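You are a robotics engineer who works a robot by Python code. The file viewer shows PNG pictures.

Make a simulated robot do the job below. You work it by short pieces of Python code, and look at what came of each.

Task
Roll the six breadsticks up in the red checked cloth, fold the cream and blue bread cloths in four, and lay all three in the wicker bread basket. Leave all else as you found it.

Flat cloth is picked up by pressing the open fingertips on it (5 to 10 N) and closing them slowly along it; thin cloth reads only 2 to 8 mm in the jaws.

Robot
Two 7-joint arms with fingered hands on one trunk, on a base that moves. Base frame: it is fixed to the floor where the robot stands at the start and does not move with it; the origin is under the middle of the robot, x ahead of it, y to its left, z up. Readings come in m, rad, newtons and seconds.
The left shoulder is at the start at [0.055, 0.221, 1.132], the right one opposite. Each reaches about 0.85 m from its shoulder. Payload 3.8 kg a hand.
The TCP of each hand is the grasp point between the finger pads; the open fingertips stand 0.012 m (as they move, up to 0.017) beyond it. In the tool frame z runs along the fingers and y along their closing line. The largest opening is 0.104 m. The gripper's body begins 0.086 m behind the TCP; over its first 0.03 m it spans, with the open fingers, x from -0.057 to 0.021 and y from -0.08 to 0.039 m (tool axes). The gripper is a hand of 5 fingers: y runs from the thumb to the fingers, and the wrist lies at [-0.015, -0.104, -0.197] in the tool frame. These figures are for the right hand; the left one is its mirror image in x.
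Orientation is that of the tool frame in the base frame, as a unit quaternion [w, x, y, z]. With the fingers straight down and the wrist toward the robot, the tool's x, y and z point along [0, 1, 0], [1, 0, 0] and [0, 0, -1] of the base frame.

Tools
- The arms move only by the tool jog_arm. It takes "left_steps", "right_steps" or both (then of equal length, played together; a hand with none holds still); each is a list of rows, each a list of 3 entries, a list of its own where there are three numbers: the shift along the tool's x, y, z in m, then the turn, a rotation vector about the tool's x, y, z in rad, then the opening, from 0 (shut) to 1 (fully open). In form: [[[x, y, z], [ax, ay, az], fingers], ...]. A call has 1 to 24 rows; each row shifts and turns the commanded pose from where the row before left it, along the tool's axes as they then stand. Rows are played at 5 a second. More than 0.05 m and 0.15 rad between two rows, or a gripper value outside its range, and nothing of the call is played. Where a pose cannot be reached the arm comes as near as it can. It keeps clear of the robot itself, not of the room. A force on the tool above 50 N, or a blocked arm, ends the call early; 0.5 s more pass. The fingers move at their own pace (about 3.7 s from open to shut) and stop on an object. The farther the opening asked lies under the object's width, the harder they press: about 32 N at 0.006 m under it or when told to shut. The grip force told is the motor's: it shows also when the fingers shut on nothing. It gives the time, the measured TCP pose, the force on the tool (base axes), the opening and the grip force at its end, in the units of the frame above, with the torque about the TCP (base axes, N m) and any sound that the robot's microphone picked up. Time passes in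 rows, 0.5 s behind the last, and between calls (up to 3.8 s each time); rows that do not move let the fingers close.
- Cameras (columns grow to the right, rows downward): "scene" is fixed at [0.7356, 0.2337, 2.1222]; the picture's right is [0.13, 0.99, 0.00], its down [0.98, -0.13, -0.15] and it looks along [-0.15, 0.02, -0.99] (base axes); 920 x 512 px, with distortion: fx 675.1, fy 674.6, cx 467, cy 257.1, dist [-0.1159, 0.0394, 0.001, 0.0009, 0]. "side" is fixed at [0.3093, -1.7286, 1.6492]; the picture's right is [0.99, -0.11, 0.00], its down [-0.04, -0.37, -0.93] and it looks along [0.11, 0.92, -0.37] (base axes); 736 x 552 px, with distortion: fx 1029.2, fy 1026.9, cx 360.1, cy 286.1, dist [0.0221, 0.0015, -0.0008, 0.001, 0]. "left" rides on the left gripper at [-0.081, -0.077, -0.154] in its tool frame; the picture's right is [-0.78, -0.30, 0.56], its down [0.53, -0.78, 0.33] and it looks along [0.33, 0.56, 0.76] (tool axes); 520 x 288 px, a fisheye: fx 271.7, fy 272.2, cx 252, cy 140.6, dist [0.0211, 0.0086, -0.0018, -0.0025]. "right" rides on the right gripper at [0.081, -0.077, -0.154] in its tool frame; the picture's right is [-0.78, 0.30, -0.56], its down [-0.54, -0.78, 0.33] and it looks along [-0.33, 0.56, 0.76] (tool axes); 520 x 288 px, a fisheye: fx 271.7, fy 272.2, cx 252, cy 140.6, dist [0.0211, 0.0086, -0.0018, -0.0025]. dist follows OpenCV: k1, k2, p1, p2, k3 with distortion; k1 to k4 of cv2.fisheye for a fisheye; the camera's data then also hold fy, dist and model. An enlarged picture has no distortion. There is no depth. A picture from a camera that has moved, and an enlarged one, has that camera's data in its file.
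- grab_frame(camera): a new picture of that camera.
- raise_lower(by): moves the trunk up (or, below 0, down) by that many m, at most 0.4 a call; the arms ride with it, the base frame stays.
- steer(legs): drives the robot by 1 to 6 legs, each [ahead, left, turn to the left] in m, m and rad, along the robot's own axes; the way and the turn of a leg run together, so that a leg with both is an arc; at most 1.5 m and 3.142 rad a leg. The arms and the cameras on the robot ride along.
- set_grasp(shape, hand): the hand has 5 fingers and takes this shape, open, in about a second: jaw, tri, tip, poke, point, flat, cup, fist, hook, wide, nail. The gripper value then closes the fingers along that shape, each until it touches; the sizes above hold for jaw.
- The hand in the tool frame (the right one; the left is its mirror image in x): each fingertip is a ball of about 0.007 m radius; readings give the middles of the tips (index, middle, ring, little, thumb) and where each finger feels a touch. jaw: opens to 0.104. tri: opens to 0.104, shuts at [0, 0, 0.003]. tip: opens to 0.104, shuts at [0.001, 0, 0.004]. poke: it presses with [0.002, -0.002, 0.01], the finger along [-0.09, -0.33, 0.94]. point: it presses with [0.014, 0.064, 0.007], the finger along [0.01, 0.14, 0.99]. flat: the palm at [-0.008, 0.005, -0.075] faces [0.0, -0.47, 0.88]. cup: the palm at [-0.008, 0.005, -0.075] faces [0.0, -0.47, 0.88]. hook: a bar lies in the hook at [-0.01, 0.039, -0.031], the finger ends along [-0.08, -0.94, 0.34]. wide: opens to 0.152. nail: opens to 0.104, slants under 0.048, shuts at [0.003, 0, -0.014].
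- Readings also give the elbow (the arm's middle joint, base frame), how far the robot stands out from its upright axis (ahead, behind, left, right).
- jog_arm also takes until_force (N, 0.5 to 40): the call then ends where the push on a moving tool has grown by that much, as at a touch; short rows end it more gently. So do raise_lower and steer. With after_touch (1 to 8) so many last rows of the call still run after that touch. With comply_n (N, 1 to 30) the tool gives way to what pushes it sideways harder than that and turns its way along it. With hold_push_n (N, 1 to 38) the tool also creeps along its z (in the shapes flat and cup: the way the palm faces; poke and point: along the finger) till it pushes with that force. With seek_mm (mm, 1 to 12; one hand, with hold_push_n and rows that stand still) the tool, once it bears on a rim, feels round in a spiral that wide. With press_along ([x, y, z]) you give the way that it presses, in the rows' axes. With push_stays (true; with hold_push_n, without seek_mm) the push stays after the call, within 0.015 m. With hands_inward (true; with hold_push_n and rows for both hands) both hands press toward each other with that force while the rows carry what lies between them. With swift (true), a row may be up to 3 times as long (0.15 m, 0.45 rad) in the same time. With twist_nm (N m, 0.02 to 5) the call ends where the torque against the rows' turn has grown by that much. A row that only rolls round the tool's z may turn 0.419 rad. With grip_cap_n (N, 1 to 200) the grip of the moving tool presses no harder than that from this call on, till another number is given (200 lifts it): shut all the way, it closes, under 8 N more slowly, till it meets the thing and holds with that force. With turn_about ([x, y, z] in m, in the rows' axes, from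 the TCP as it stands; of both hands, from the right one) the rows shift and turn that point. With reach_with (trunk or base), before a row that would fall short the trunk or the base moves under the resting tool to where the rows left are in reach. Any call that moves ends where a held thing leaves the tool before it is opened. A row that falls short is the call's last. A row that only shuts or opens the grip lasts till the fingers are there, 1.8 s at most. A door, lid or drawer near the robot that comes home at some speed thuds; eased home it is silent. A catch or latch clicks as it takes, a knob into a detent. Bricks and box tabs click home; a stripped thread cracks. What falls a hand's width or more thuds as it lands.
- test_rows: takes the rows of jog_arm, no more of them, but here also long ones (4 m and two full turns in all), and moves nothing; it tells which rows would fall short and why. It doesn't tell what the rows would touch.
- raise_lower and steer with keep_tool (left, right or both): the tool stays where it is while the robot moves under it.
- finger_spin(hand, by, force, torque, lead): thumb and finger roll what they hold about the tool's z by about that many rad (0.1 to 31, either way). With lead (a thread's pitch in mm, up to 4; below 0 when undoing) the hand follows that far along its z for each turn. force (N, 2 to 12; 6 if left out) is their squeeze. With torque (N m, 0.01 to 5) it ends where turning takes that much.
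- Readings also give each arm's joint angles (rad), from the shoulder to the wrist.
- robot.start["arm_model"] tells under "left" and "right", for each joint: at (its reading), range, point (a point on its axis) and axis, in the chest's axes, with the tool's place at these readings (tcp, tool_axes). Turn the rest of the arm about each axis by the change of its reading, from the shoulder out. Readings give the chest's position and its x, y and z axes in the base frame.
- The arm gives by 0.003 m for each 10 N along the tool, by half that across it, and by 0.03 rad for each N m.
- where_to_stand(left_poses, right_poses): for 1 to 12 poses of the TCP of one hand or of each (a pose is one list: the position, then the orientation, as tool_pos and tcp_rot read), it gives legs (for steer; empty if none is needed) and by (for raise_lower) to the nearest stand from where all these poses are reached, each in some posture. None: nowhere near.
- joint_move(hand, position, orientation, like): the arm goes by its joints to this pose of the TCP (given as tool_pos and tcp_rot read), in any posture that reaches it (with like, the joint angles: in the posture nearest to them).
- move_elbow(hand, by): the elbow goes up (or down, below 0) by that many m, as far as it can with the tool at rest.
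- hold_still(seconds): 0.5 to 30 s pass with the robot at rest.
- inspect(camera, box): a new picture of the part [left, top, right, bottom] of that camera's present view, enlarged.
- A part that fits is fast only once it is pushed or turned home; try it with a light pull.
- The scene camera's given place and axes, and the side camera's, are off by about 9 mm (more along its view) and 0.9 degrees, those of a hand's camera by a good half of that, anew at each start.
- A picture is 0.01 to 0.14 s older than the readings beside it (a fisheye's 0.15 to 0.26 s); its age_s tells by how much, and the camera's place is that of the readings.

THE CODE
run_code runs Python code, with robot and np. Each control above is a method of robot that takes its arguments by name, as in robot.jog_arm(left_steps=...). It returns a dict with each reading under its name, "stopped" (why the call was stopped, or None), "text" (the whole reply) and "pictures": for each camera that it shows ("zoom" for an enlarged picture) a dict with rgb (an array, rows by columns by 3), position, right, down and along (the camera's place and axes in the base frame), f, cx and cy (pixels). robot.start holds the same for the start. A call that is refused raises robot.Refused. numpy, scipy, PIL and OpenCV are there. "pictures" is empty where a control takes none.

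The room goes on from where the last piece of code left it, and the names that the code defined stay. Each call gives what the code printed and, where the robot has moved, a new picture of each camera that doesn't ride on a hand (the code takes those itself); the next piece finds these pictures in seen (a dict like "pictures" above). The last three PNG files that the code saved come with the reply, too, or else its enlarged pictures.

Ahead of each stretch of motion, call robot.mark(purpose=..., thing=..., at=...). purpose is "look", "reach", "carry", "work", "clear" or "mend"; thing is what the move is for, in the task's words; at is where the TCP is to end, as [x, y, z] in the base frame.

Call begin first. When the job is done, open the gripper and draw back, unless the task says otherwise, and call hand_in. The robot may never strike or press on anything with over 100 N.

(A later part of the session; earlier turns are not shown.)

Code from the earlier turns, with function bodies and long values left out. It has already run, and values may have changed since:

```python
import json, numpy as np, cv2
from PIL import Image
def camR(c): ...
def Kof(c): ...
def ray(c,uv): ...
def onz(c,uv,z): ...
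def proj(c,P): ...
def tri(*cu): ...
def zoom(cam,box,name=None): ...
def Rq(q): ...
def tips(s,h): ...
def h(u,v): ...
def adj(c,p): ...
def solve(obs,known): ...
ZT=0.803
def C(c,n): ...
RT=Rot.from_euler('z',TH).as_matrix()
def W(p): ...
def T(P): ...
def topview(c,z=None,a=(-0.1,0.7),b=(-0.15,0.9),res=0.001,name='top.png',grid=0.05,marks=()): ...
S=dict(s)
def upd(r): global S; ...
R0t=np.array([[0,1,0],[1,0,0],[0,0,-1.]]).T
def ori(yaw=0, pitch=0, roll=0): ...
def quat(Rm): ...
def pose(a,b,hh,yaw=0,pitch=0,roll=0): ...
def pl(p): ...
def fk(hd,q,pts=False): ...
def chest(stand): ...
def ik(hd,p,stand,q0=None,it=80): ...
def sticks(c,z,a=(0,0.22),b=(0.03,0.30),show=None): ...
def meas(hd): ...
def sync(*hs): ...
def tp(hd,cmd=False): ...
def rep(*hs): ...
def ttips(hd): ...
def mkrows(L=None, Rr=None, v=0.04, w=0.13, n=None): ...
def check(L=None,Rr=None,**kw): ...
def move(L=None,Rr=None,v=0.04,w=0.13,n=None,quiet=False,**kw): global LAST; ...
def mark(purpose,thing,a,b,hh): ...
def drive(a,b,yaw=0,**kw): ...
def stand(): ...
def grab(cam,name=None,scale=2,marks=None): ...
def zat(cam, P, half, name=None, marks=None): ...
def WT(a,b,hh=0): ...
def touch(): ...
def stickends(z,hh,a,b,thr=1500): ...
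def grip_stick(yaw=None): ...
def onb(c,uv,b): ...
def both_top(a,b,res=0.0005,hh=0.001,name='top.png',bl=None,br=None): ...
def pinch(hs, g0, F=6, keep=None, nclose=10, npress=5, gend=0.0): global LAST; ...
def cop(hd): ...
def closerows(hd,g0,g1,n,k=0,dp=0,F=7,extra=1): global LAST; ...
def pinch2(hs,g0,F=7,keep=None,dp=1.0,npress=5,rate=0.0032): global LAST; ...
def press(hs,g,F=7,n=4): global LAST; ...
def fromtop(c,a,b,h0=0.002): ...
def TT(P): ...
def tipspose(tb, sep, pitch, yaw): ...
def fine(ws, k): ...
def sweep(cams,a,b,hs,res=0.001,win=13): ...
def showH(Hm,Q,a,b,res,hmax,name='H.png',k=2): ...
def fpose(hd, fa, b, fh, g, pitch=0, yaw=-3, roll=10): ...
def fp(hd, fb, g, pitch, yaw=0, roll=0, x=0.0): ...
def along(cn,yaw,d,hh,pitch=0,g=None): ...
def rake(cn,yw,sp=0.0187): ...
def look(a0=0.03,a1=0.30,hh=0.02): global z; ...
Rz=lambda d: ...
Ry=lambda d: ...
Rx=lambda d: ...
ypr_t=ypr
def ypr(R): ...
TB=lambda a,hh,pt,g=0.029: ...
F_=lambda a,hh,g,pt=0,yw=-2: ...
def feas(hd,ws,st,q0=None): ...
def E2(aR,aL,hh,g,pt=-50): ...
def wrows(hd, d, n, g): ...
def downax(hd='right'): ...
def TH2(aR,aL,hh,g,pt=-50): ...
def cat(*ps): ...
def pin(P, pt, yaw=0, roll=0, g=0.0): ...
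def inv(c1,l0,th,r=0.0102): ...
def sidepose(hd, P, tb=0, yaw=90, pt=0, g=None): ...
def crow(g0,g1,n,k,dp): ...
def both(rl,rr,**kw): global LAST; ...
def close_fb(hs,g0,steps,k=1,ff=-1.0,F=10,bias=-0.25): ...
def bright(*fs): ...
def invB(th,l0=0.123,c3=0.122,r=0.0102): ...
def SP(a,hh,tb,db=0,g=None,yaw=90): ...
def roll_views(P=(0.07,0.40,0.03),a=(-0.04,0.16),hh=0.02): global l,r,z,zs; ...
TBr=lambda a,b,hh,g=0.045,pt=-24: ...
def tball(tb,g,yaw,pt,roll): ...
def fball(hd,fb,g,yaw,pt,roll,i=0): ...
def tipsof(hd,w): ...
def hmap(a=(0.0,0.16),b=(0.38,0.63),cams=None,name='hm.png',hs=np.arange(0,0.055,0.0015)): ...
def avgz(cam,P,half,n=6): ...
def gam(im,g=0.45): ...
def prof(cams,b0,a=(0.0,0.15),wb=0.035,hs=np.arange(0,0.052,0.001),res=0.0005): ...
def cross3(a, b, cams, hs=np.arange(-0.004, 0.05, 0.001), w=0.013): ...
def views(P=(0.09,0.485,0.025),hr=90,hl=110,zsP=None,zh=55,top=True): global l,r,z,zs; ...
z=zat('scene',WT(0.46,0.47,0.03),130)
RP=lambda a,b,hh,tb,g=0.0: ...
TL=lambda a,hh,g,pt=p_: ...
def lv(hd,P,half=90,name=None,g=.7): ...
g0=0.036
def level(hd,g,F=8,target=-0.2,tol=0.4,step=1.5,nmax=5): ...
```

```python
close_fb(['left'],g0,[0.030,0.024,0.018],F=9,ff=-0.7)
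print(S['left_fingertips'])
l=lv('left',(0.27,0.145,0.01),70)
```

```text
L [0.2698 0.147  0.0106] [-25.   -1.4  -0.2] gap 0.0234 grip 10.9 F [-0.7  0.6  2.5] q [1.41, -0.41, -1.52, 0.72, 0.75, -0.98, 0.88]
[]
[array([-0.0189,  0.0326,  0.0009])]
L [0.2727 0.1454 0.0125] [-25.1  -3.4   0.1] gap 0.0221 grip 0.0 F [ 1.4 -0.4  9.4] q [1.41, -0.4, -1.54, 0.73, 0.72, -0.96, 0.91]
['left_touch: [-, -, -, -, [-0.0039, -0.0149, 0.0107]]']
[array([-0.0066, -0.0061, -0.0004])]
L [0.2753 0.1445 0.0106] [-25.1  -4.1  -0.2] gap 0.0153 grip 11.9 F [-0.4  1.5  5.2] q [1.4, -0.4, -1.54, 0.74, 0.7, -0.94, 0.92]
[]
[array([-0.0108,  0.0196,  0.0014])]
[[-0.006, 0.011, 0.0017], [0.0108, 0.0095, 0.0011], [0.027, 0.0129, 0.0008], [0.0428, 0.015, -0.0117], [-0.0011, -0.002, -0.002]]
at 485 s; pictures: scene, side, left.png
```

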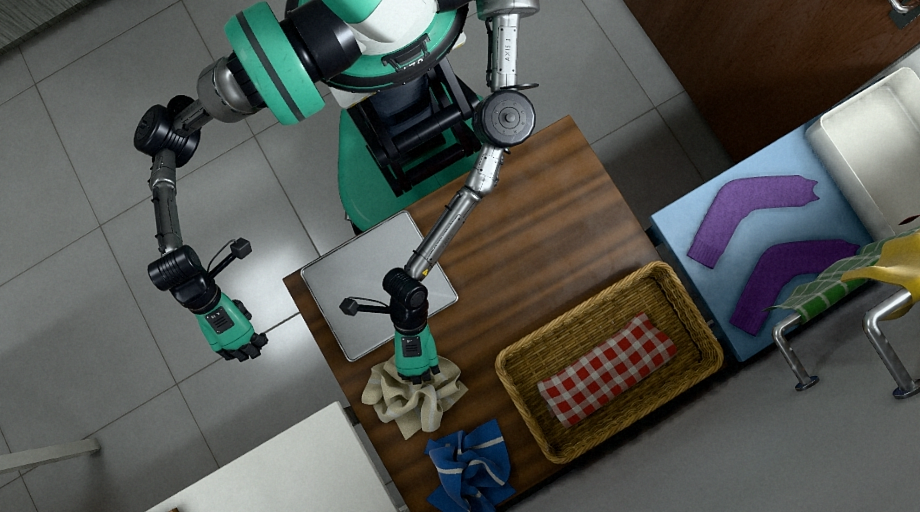

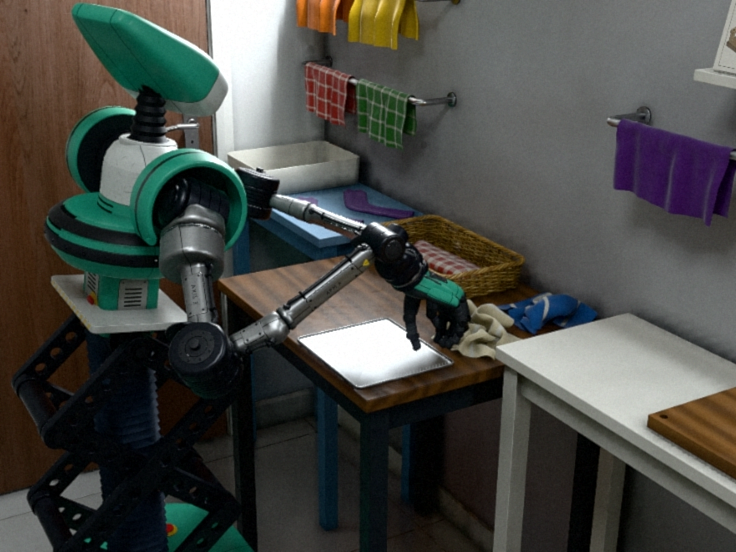

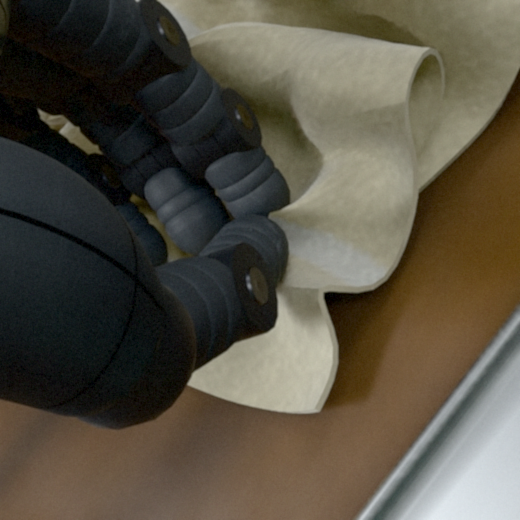

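```python
both([[[0,0,0],[0,0,0],0.0]]*2,None)
print(S['left_fingertips'])
p=tp('left');move([(p[0],p[1],p[2]+0.025,*p[3:],0.0)],n=[4]);sync('left')
l=lv('left',(0.27,0.145,0.02),70)
```

```text
L [0.2757 0.1443 0.0121] [-25.1  -4.4  -0.2] gap 0.0042 grip 32.1 F [0.6 1.2 7.8] q [1.4, -0.39, -1.54, 0.74, 0.7, -0.94, 0.92]
[]
[array([-0.0095,  0.0208,  0.0016])]
[[-0.0043, 0.0095, 0.0046], [0.012, 0.0084, 0.0032], [0.0273, 0.0049, 0.0011], [0.0431, 0.0072, -0.0118], [0.0018, 0.0018, -0.001]]
OFF left 0.0046 0.0
L [0.275  0.1445 0.0326] [-25.1  -4.4  -0.2] gap 0.0036 grip 32.3 F [-0.   0.7 -0.2] q [1.44, -0.37, -1.52, 0.8, 0.71, -0.99, 0.93]
at 488 s; pictures: scene, side, left.png
```

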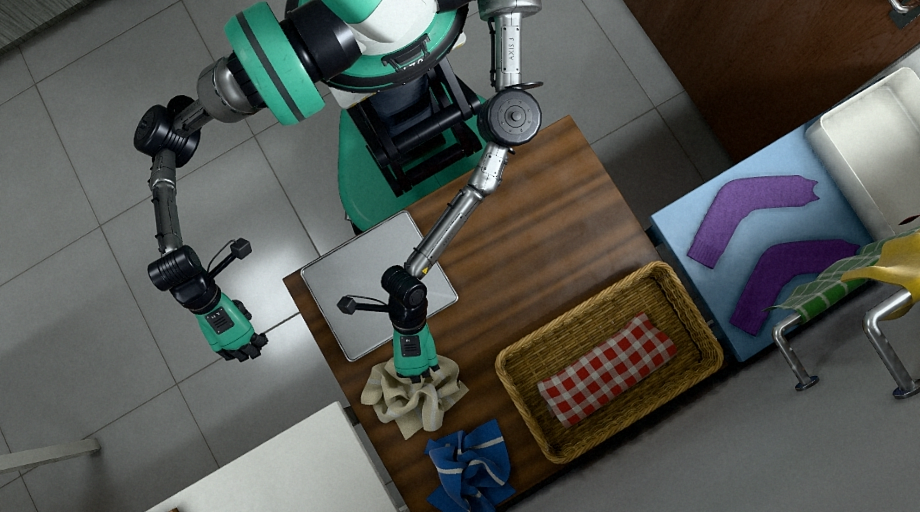

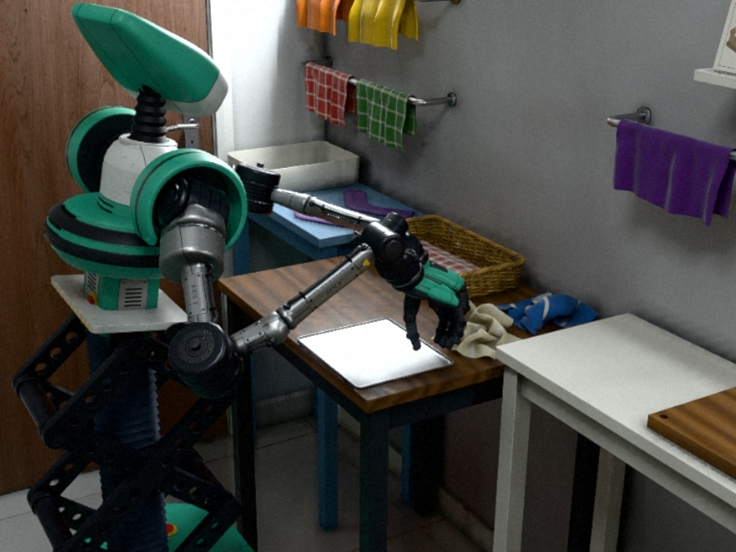

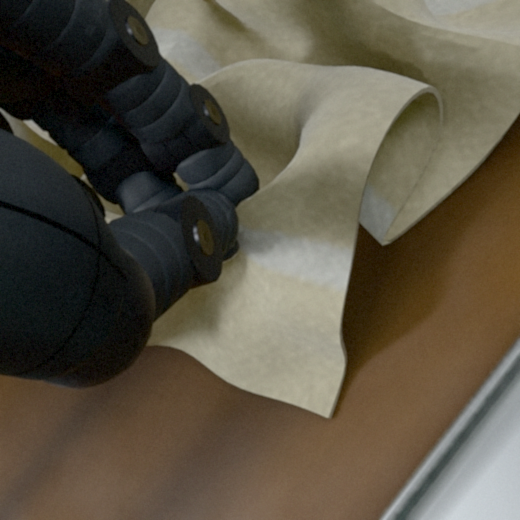

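```python
mark('carry','cream bread cloth',0.25,0.50,0.06)
Lw=[(0.277,0.165,0.10,-35,-5,0,0.0),(0.275,0.26,0.17,-50,-8,0,0.0)]
check(Lw,n=[4,5]);move(Lw,n=[4,5])
def tv(P=(0.22,0.35,0.01),half=200,a=(-0.05,0.45),b=(0.0,0.70),res=0.0007,hh=0.005,g=.8,grid=0.05,marks=()):
    global z
    z=zat('scene',WT(*P),half);z['rgb']=gam(z['rgb'],g);topview(z,ZT+hh,a,b,res,'top.png',grid,marks)
tv((0.28,0.2,0.03),130,(0.12,0.47),(-0.02,0.42),0.0005)
l=lv('left',(0.30,0.17,0.04),150);zs=lv('side',(0.28,0.2,0.07),110,'zs.png')
```

```text
9 rows: every row is in reach
left 
L [0.2744 0.2597 0.1707] [-49.7  -8.    0.1] gap 0.0034 grip 32.2 F [ 0.1  0.6 -0.3] q [1.65, 0.21, -1.41, 1.44, 1.18, -0.97, 0.43]
at 491 s; pictures: scene, side, top.png, left.png, zs.png
```

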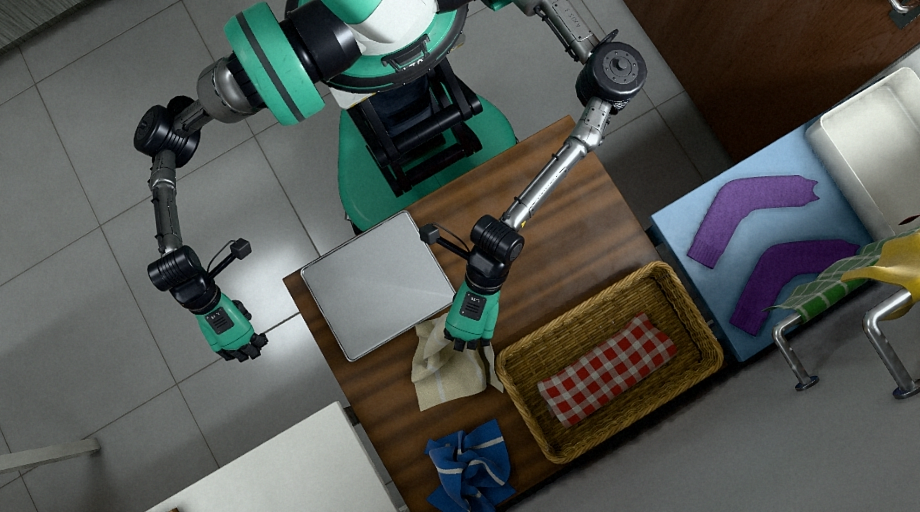

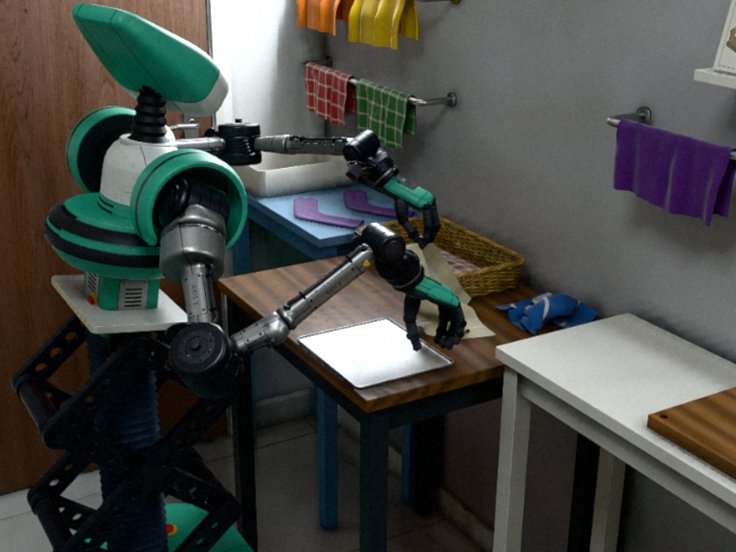

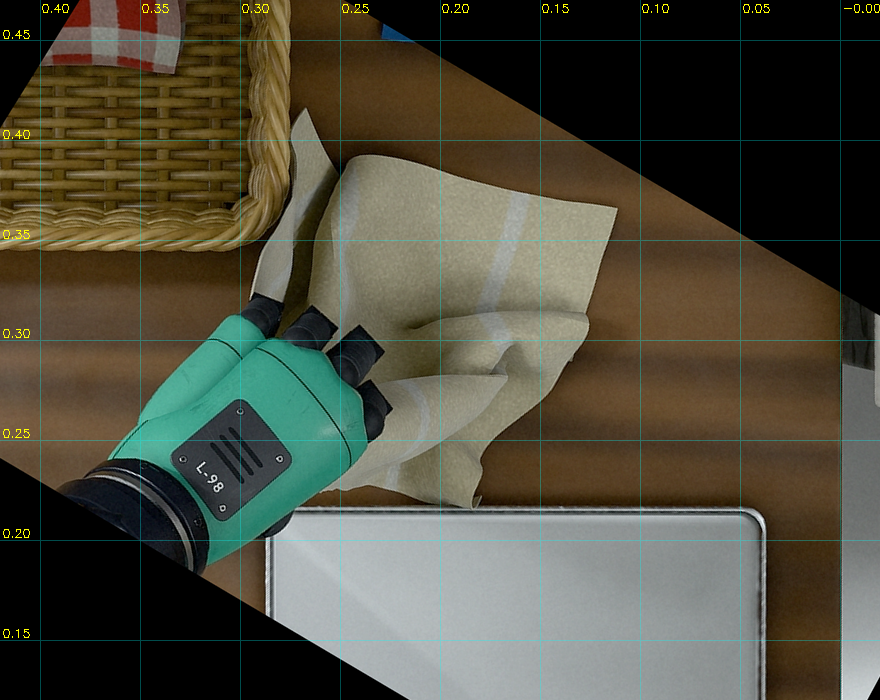

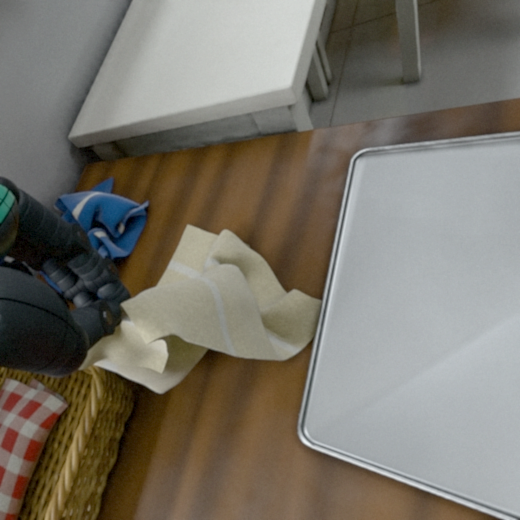

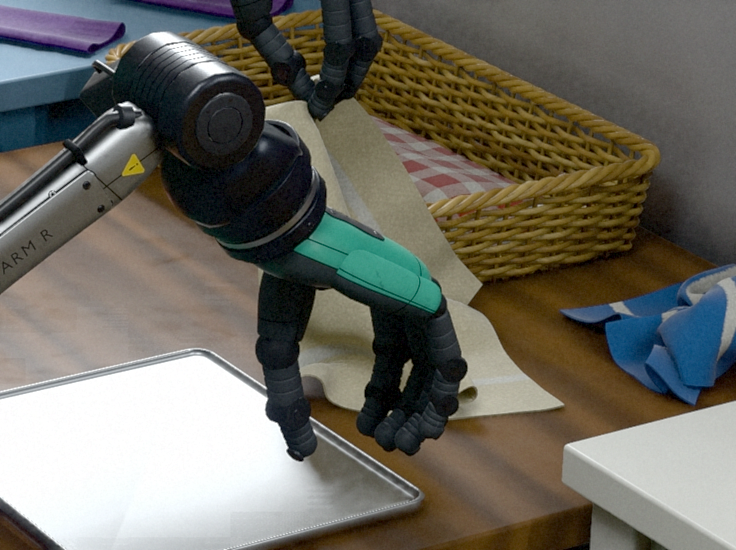

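```python
Lw=[(0.255,0.33,0.205,-55,-8,0,0.0),(0.235,0.45,0.20,-55,-8,0,0.0),(0.19,0.55,0.14,-50,-8,0,0.0)]
Rw=[(0.08,-0.03,0.125,0,0,0),(0.08,0.03,0.13,0,0,0),(0.08,0.08,0.13,0,0,0)]
check(Lw,n=[3,4,4]);move(Lw,n=[3,4,4])
tv((0.22,0.42,0.03),130,(0.02,0.40),(0.2,0.68),0.0005)
l=lv('left',(0.25,0.42,0.04),150);zs=lv('side',(0.22,0.42,0.07),100,'zs.png')
```

```text
11 rows: every row is in reach
left 
L [0.1899 0.5494 0.1423] [-50.1  -7.7   0.3] gap 0.0031 grip 32.7 F [ 0.2  0.2 -0.1] q [1.45, 1.23, -1.29, 2.15, 1.47, -0.86, 0.05]
at 494 s; pictures: scene, side, top.png, left.png, zs.png
```

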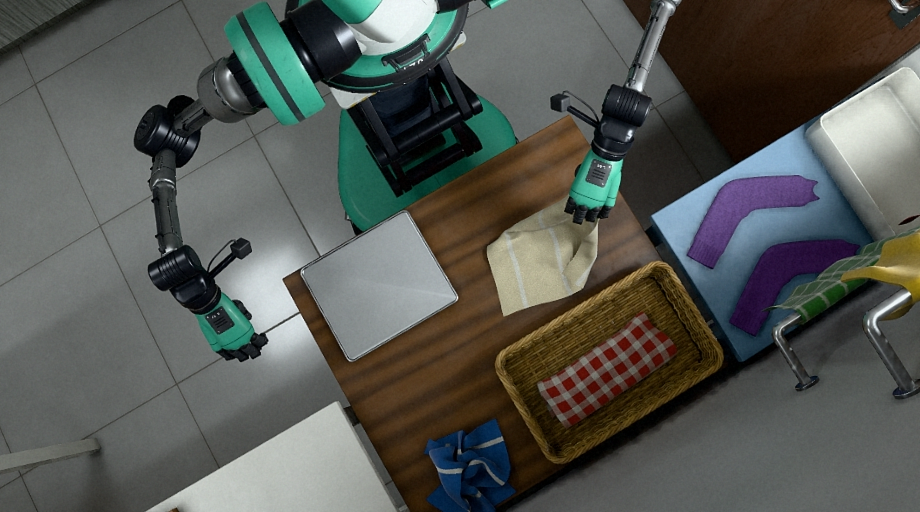

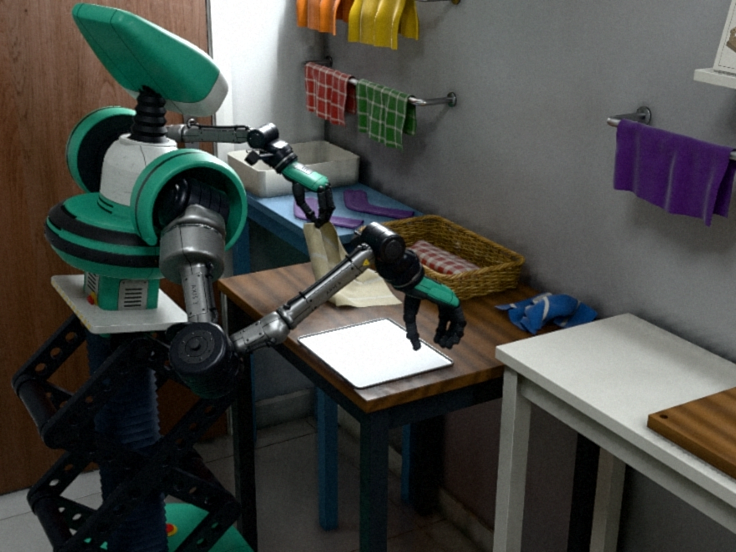

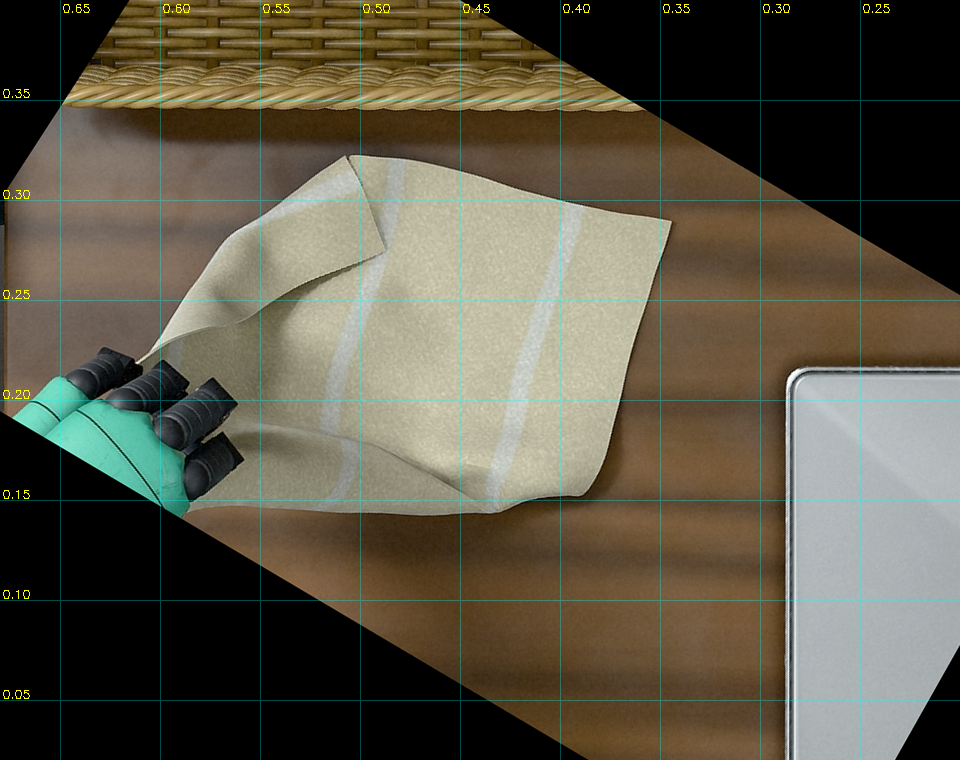

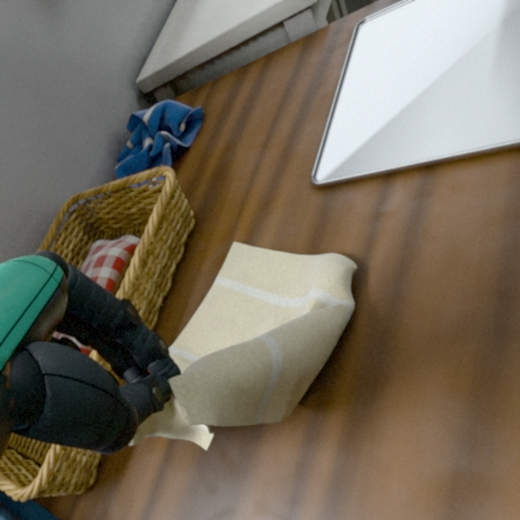

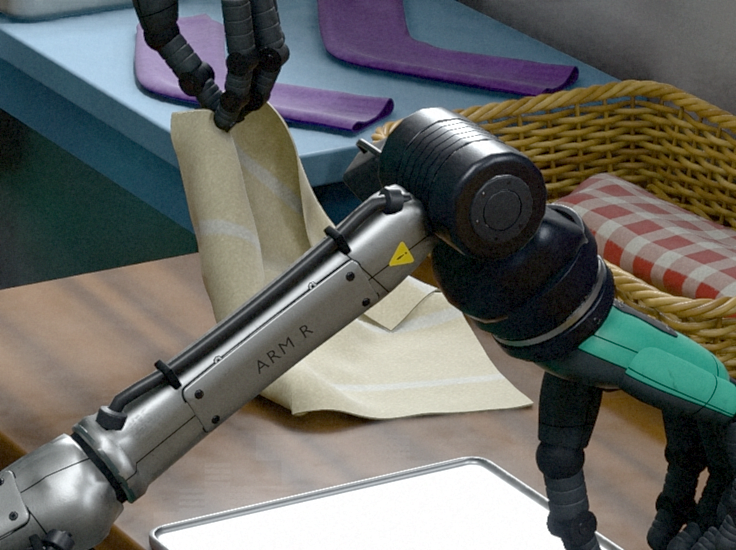

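```python
mark('work','cream bread cloth',0.14,0.55,0.33)
drive(-0.48,0.48,0,keep_tool='left');rep()
Lw=[(0.18,0.545,0.24,-40,-15,0,0.0),(0.14,0.55,0.335,-25,-25,0,0.0)]
p=tp('right');Rw=[(-0.04,0.14,0.14,15,-15,0,0.05),(0.03,0.27,0.13,30,-30,0,0.05)]
check(Lw,Rw,n=[5,5])
```

```text
stand [-0.48    0.4829] 0.1 None
L [0.1904 0.5518 0.1426] [-49.7  -7.8   0. ] gap 0.0031 grip 32.3 F [-0.1  0.4  0. ] q [1.55, 0.54, -1.29, 1.2, 1.57, -0.93, -0.3]
R [-0.1159 -0.0004  0.1201] [ 0.1  0.2 -0.1] gap 0.0315 grip 0.0 F [ 0.1 -0.1  0. ] q [-0.37, 0.8, 0.95, 2.16, 1.16, -1.47, -0.07]
10 rows: every row is in reach
left
at 499 s; pictures: scene, side
```

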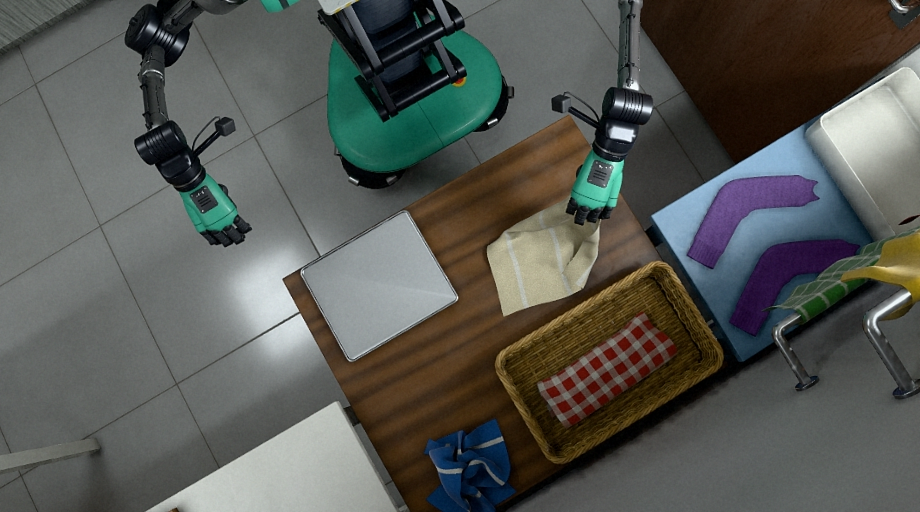

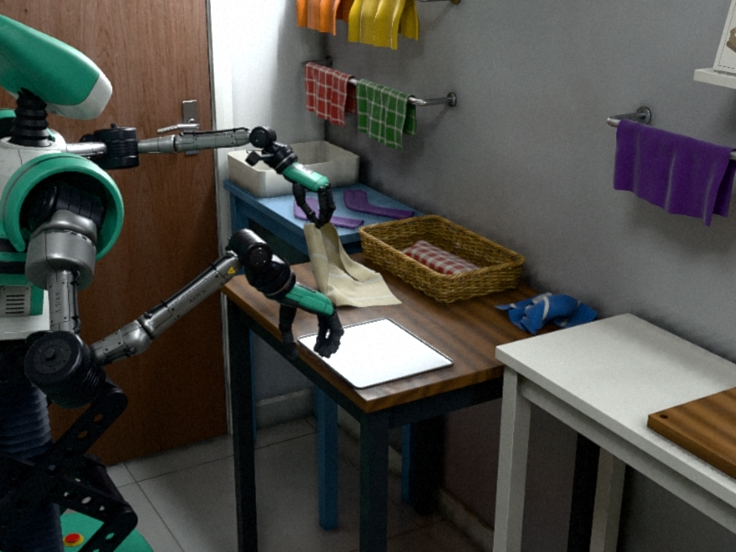

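```python
print(T(S['left_elbow']),T(S['right_elbow']))
move(Lw,Rw,n=[5,5]);print(T(S['left_elbow']),T(S['right_elbow']))
tv((0.15,0.52,0.1),120,(-0.03,0.35),(0.3,0.72),0.0005,hh=0.1)
r=lv('right',(0.14,0.52,0.12),160);zs=lv('side',(0.14,0.53,0.16),140,'zs.png')
```

```text
[-0.164   0.8281  1.0951] [-0.5054  0.0332  0.965 ]
L [0.1406 0.5492 0.3354] [-25.1 -24.9  -0.1] gap 0.0029 grip 31.8 F [ 0.1  0.9 -0.4] q [1.78, 0.77, -1.23, 1.77, 1.08, -1.02, 0.66]
R [0.0292 0.2703 0.1302] [ 30.  -30.2   0.1] gap 0.0486 grip 0.0 F [-0.  -0.3 -0.3] q [0.08, 0.84, 0.07, 2.24, 1.0, -0.8, -0.05]
[-0.1972  0.8856  1.1548] [-0.4117  0.0413  0.939 ]
at 502 s; pictures: scene, side, top.png, right.png, zs.png
```

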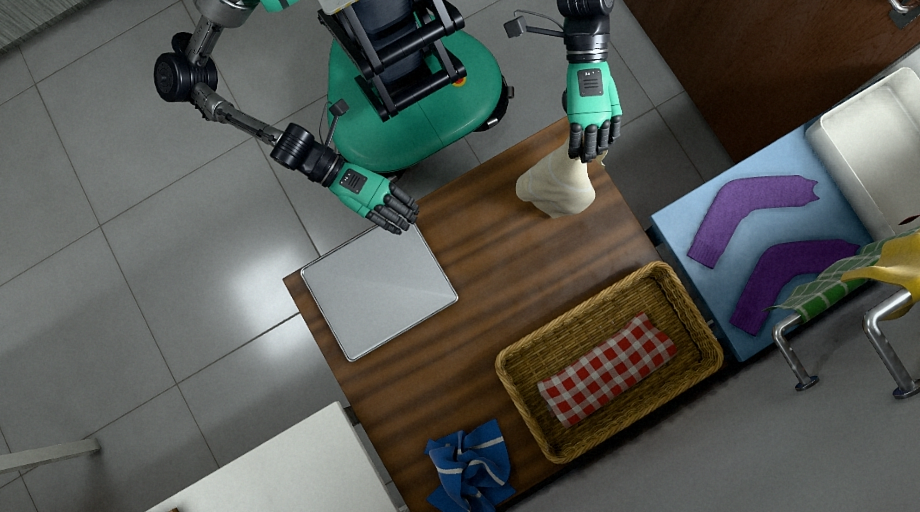

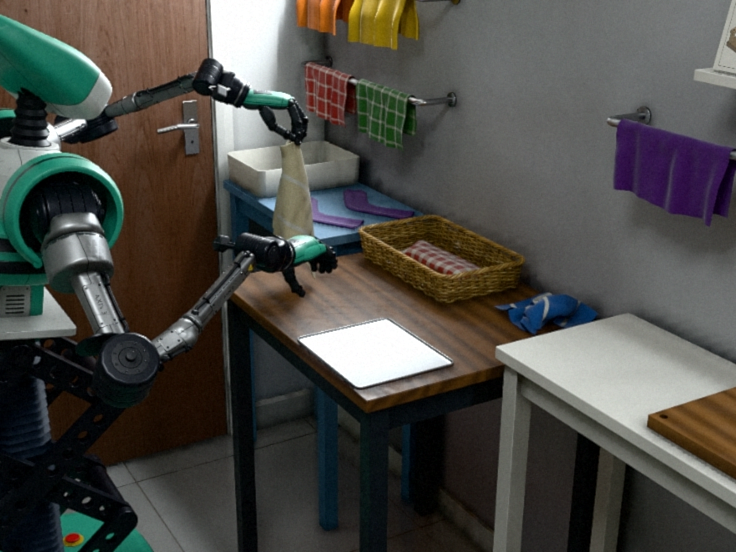

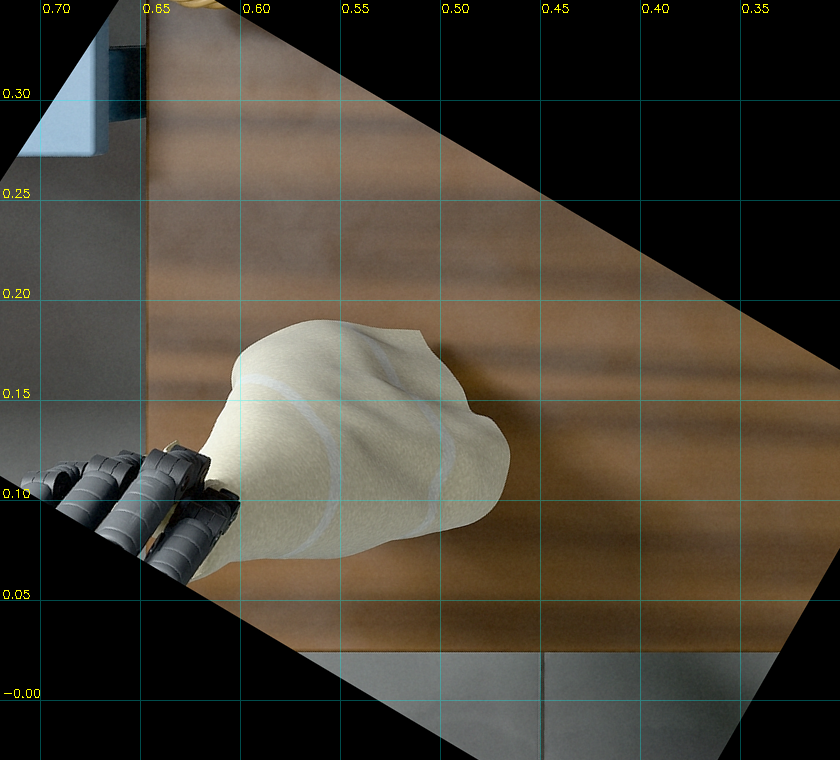

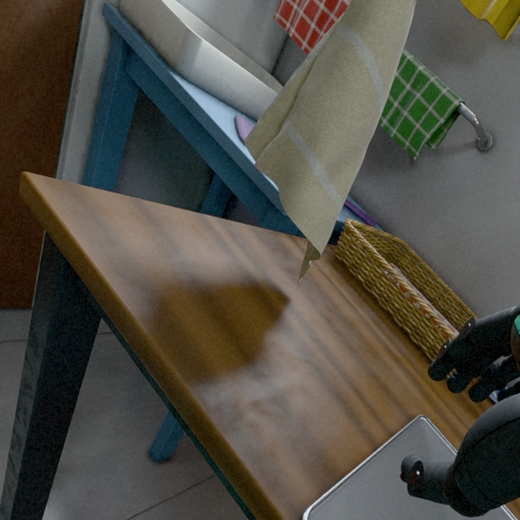

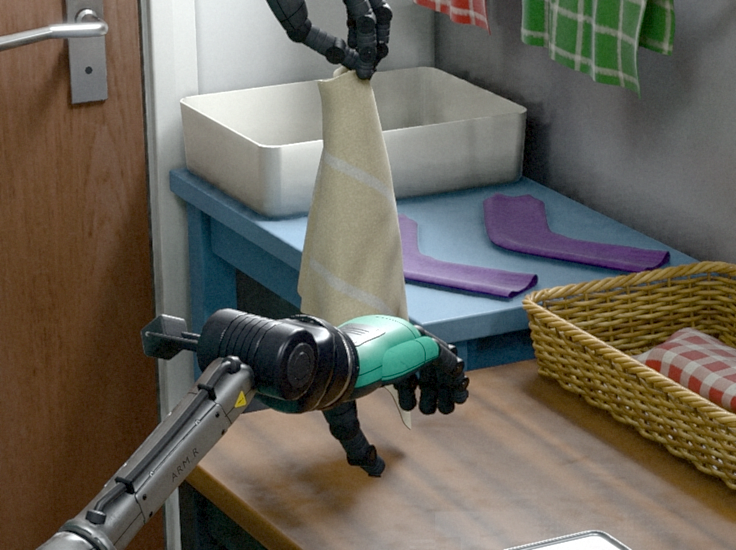

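```python
l=avgz('left',WT(0.11,0.56,0.15),110,3);Image.fromarray(gam(l['rgb'],.7)).save('left.png')
r=avgz('right',WT(0.11,0.57,0.11),70,3);Image.fromarray(gam(r['rgb'],.7)).save('right.png')
zs=avgz('side',WT(0.11,0.57,0.11),60,3);Image.fromarray(gam(zs['rgb'],.7)).save('zs.png')
```

```text
at 506 s; pictures: left.png, right.png, zs.png
```

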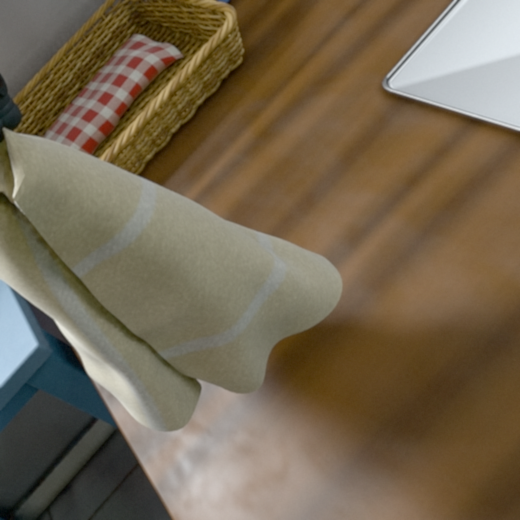

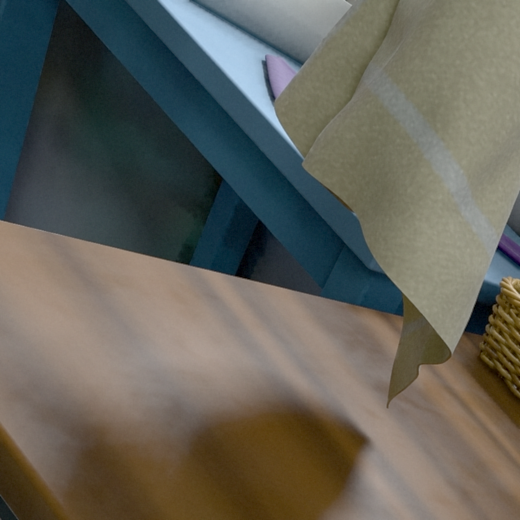

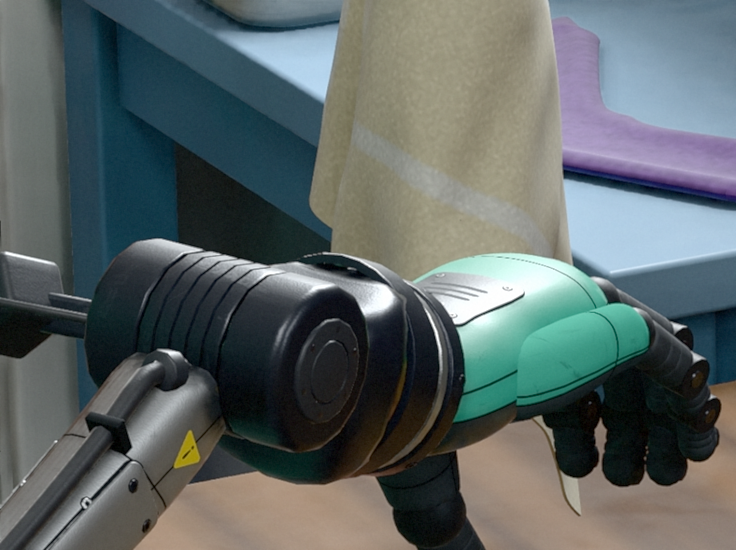

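```python
cs=C(grab('scene'),'scene');cd=C(grab('side'),'side')
for uv in [(735,162),(642,35)]: print('door foot',T(onz(cs,uv,0.0)).round(3))
# handle: ray of the side camera meets the door plane
o=np.array(cd['position'])
for uv in [(190,128),(160,130)]:
    P=onz(cd,uv,1.0);d=T(P)-T(o)
    for bb_ in (1.05,1.1,1.15): print(uv,(T(o)+d*(bb_-T(o)[1])/d[1]).round(3))
X,res=tri((r,(388,407)),(zs,(578,513)));print('C3',T(X)-[0,0,ZT],res)
X,res=tri((r,(303,165)),(l,(228,389)));print('lobe2',T(X)-[0,0,ZT],res)
X,res=tri((r,(452,356)),(l,(341,295)));print('lobe3',T(X)-[0,0,ZT],res)
X,res=tri((r,(274,105)),(zs,(310,205)));print('lobe1',T(X)-[0,0,ZT],res)
```

```text
door foot [0.185 1.333 0.   ]
door foot [-0.359  1.316  0.   ]
(190, 128) [0.117 1.05  1.092]
(190, 128) [0.137 1.1   1.08 ]
(190, 128) [0.156 1.15  1.069]
(160, 130) [0.039 1.05  1.095]
(160, 130) [0.056 1.1   1.084]
(160, 130) [0.074 1.15  1.072]
C3 [0.1713 0.5243 0.0254] [0.0029, 0.0029]
lobe2 [0.1031 0.5709 0.1271] [0.0017, 0.0017]
lobe3 [0.1127 0.4757 0.1013] [0.0148, 0.0148]
lobe1 [0.0891 0.5755 0.142 ] [0.0025, 0.0025]
at 506 s; pictures: none, as the robot has not moved
```

```python
mark('work','cream bread cloth',0.06,0.62,0.24)
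Lw=[(0.135,0.545,0.305,-38,-22,0,0.0),(0.10,0.585,0.27,-48,-20,0,0.0),(0.06,0.62,0.235,-50,-20,0,0.0)]
Rw=[(0.05,0.31,0.12,32,-30,0,0.04),(0.07,0.35,0.10,35,-30,0),(0.09,0.39,0.085,35,-30,0)]
check(Lw,Rw,n=[3,3,3]);move(Lw,Rw,n=[3,3,3])
tv((0.13,0.52,0.05),120,(-0.05,0.33),(0.3,0.72),0.0005,hh=0.003)
r=lv('right',(0.13,0.55,0.05),140);zs=lv('side',(0.12,0.55,0.12),120,'zs.png')
```

```text
9 rows: every row is in reach
left 
L [0.0596 0.6194 0.2347] [-49.9 -19.9   0.1] gap 0.0005 grip 32.2 F [-0.3  0.4  0. ] q [1.5, 1.15, -1.15, 1.95, 1.67, -0.81, -0.13]
R [0.0894 0.3895 0.0848] [ 35.2 -30.   -0.1] gap 0.0393 grip 0.1 F [ 0.  -0.2 -0.4] q [0.45, 0.56, -0.39, 1.98, 0.72, -0.81, -0.05]
at 509 s; pictures: scene, side, top.png, right.png, zs.png
```

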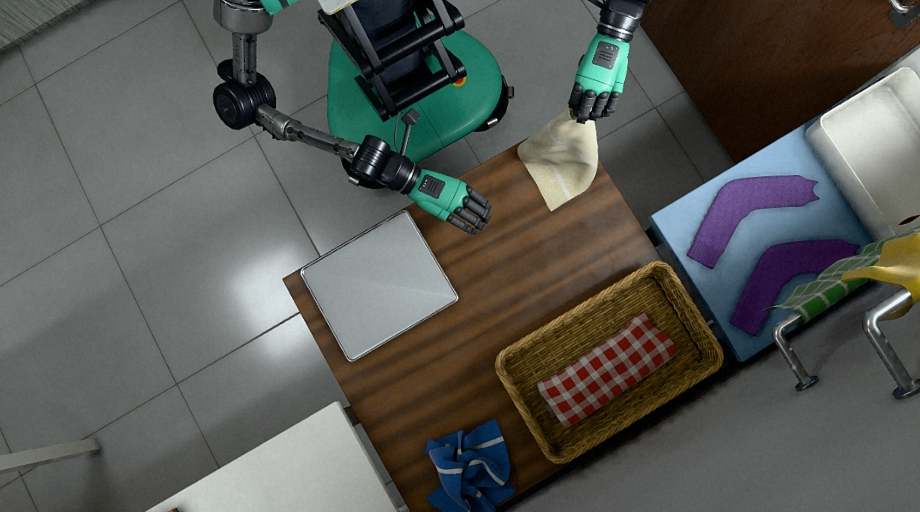

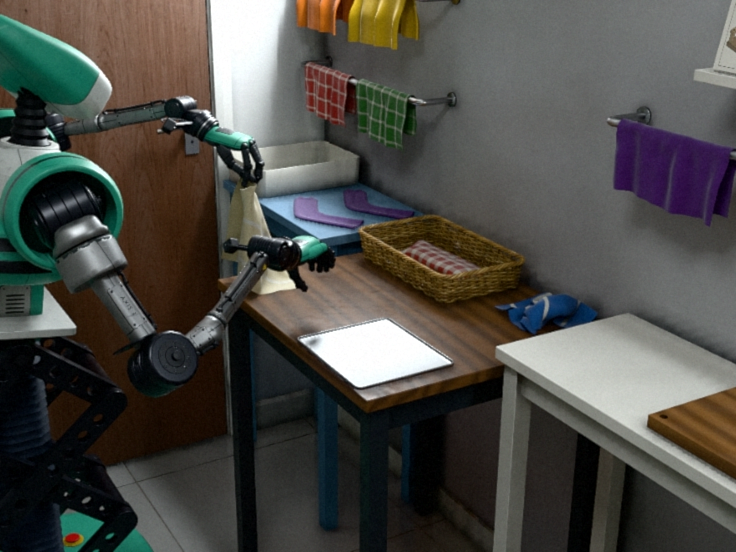

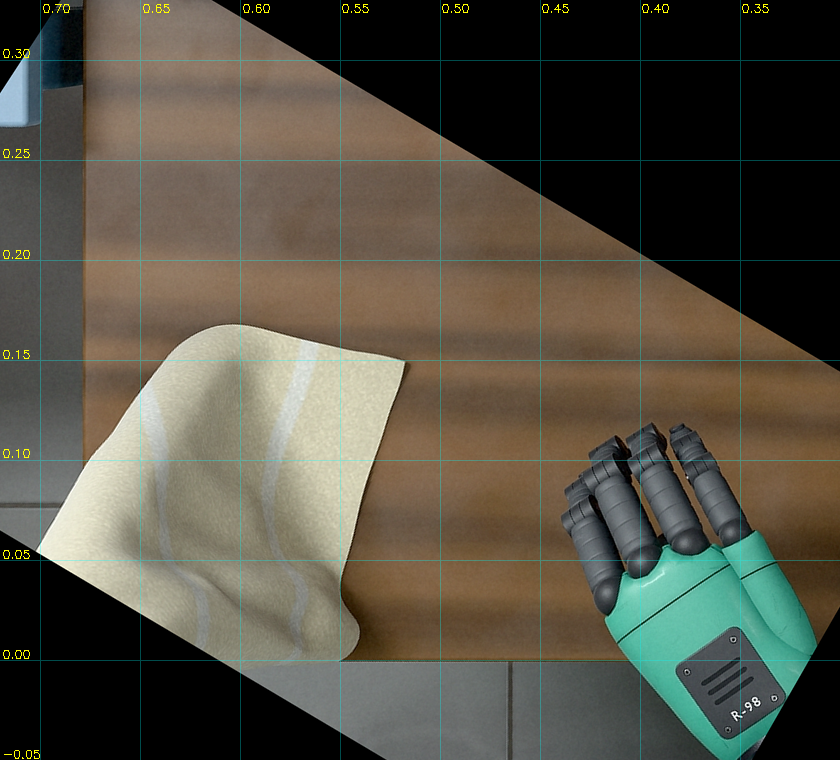

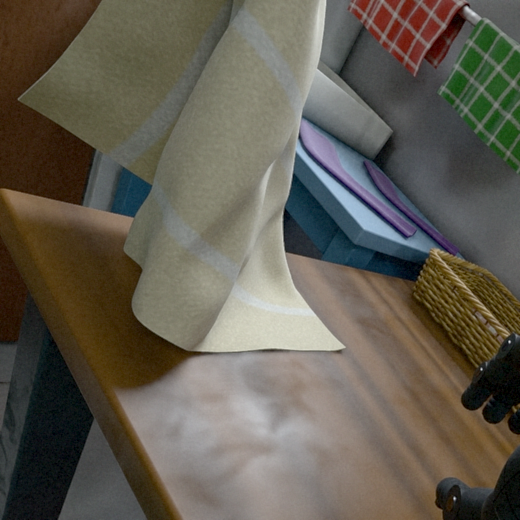

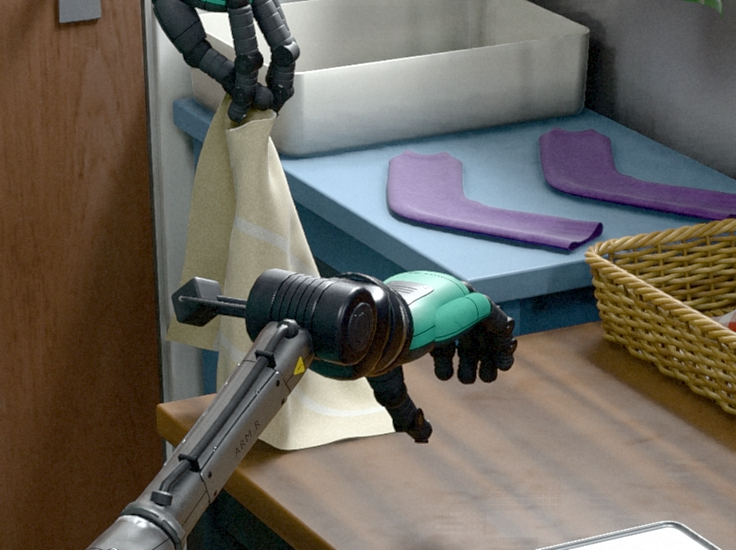

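```python
l=avgz('left',WT(0.02,0.64,0.10),130,2);Image.fromarray(gam(l['rgb'],.7)).save('left.png')
r=avgz('right',WT(0.02,0.64,0.11),110,2);Image.fromarray(gam(r['rgb'],.7)).save('right.png')
zs=avgz('side',WT(0.03,0.63,0.12),80,2);Image.fromarray(gam(zs['rgb'],.7)).save('zs.png')
print(S['left_fingertips'])
```

```text
[[-0.0059, -0.0048, -0.0005], [0.0122, 0.0114, 0.0045], [0.0275, 0.0027, 0.0008], [0.0433, 0.0051, -0.0124], [0.0032, 0.0131, -0.0059]]
at 511 s; pictures: left.png, right.png, zs.png
```

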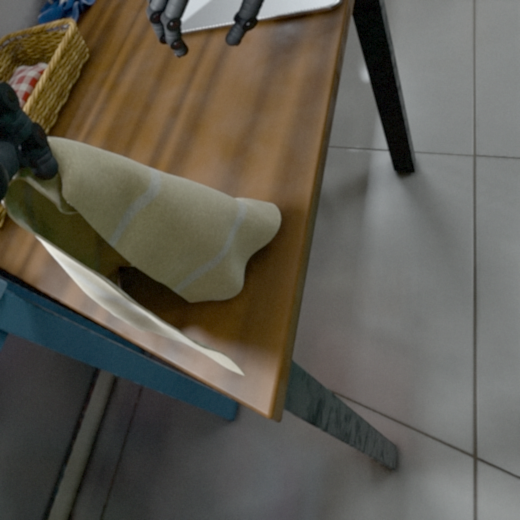

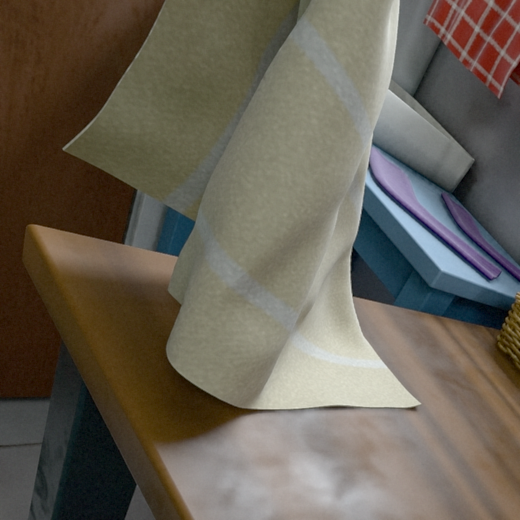

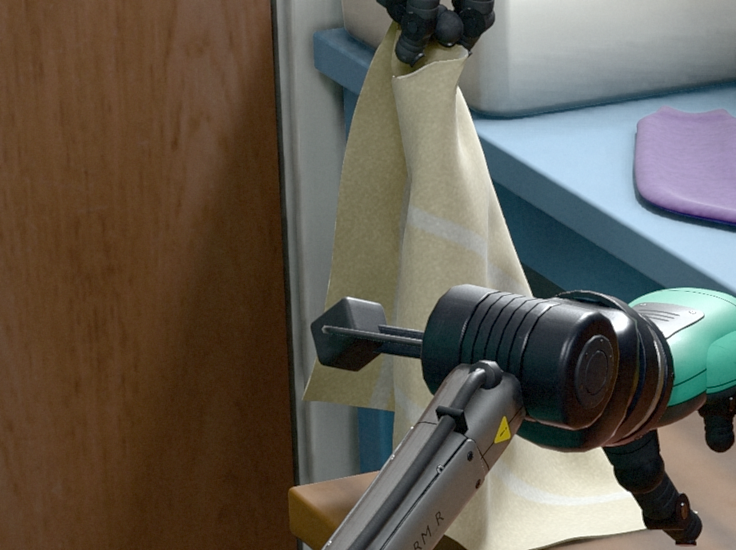

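```python
X,res=tri((r,(63,150)),(zs,(304,400)),(l,(243,374)));C2=T(X)-[0,0,ZT];print('C2',C2,res)
X,res=tri((r,(175,205)),(zs,(382,407)));print('stripe end',T(X)-[0,0,ZT],res)
def onb(c,uv,b0):
    o=T(np.array(c['position']));d=T(onz(c,uv,0.5))-o
    return o+d*(b0-o[1])/d[1]-[0,0,ZT]
for uv in [(304,400),(320,330),(340,200),(360,95),(395,20),(382,407)]: print(uv,onb(zs,uv,C2[1]).round(3))
for uv,hh in [((243,374),C2[2]),((190,345),0.10),((120,290),0.16),((40,238),0.21),((200,300),0.03),((240,290),0.03),((280,220),0.02)]: print(uv,(T(onz(l,uv,ZT+hh))-[0,0,ZT]).round(3))
```

```text
C2 [0.0068 0.6651 0.0518] [0.0017, 0.0018, 0.0003]
stripe end [0.0752 0.7313 0.0128] [0.0006, 0.0006]
(304, 400) [0.007 0.665 0.05 ]
(320, 330) [0.017 0.665 0.085]
(340, 200) [0.031 0.665 0.149]
(360, 95) [0.044 0.665 0.2  ]
(395, 20) [0.064 0.665 0.235]
(382, 407) [0.048 0.665 0.039]
(243, 374) [0.007 0.665 0.052]
(190, 345) [0.021 0.665 0.1  ]
(120, 290) [0.037 0.657 0.16 ]
(40, 238) [0.059 0.653 0.21 ]
(200, 300) [0.054 0.63  0.03 ]
(240, 290) [0.028 0.613 0.03 ]
(280, 220) [0.015 0.549 0.02 ]
at 511 s; pictures: none, as the robot has not moved
```

```python
def fromaxes(P,zv,xv,g=None,off=0.004):
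    zv=np.array(zv,float);zv/=np.linalg.norm(zv);xv=np.array(xv,float);xv-=zv*(xv@zv);xv/=np.linalg.norm(xv)
    Rm=np.c_[xv,np.cross(zv,xv),zv];p=np.array(P)-off*zv
    return (*p,*ypr_t(Rm@R0t.T))+(() if g is None else (g,))
def hshake(P,psi,el,g=None):
    ps,e=np.radians([psi,el]);return fromaxes(P,(np.cos(ps)*np.cos(e),np.sin(ps)*np.cos(e),-np.sin(e)),(0,0,1),g)
w=hshake((0.0,0.47,0.16),40,20,0.05);print(np.round(w,3),(RT.T@ori(*w[3:6])).round(2))
Lw=[(0.09,0.595,0.29,-38,-20,0,0.0),(0.13,0.55,0.345,-12,-20,0,0.0)]
Rw=[(0.03,0.38,0.12,20,-35,25,0.05),hshake((-0.02,0.45,0.165),40,20,0.05)]
check(Lw,Rw,n=[6,8])
check(Lw+[Lw[-1]],Rw+[hshake((0.07,0.54,0.165),40,20,0.05)],n=[6,8,4])
```

```text
[ -0.003   0.468   0.161 -50.      0.     70.      0.05 ] [[ 0.26  0.64  0.72]
 [ 0.22 -0.77  0.6 ]
 [ 0.94 -0.   -0.34]]
15 rows: every row is in reach
left 
21 rows: every row is in reach
left
at 511 s; pictures: scene, side
```

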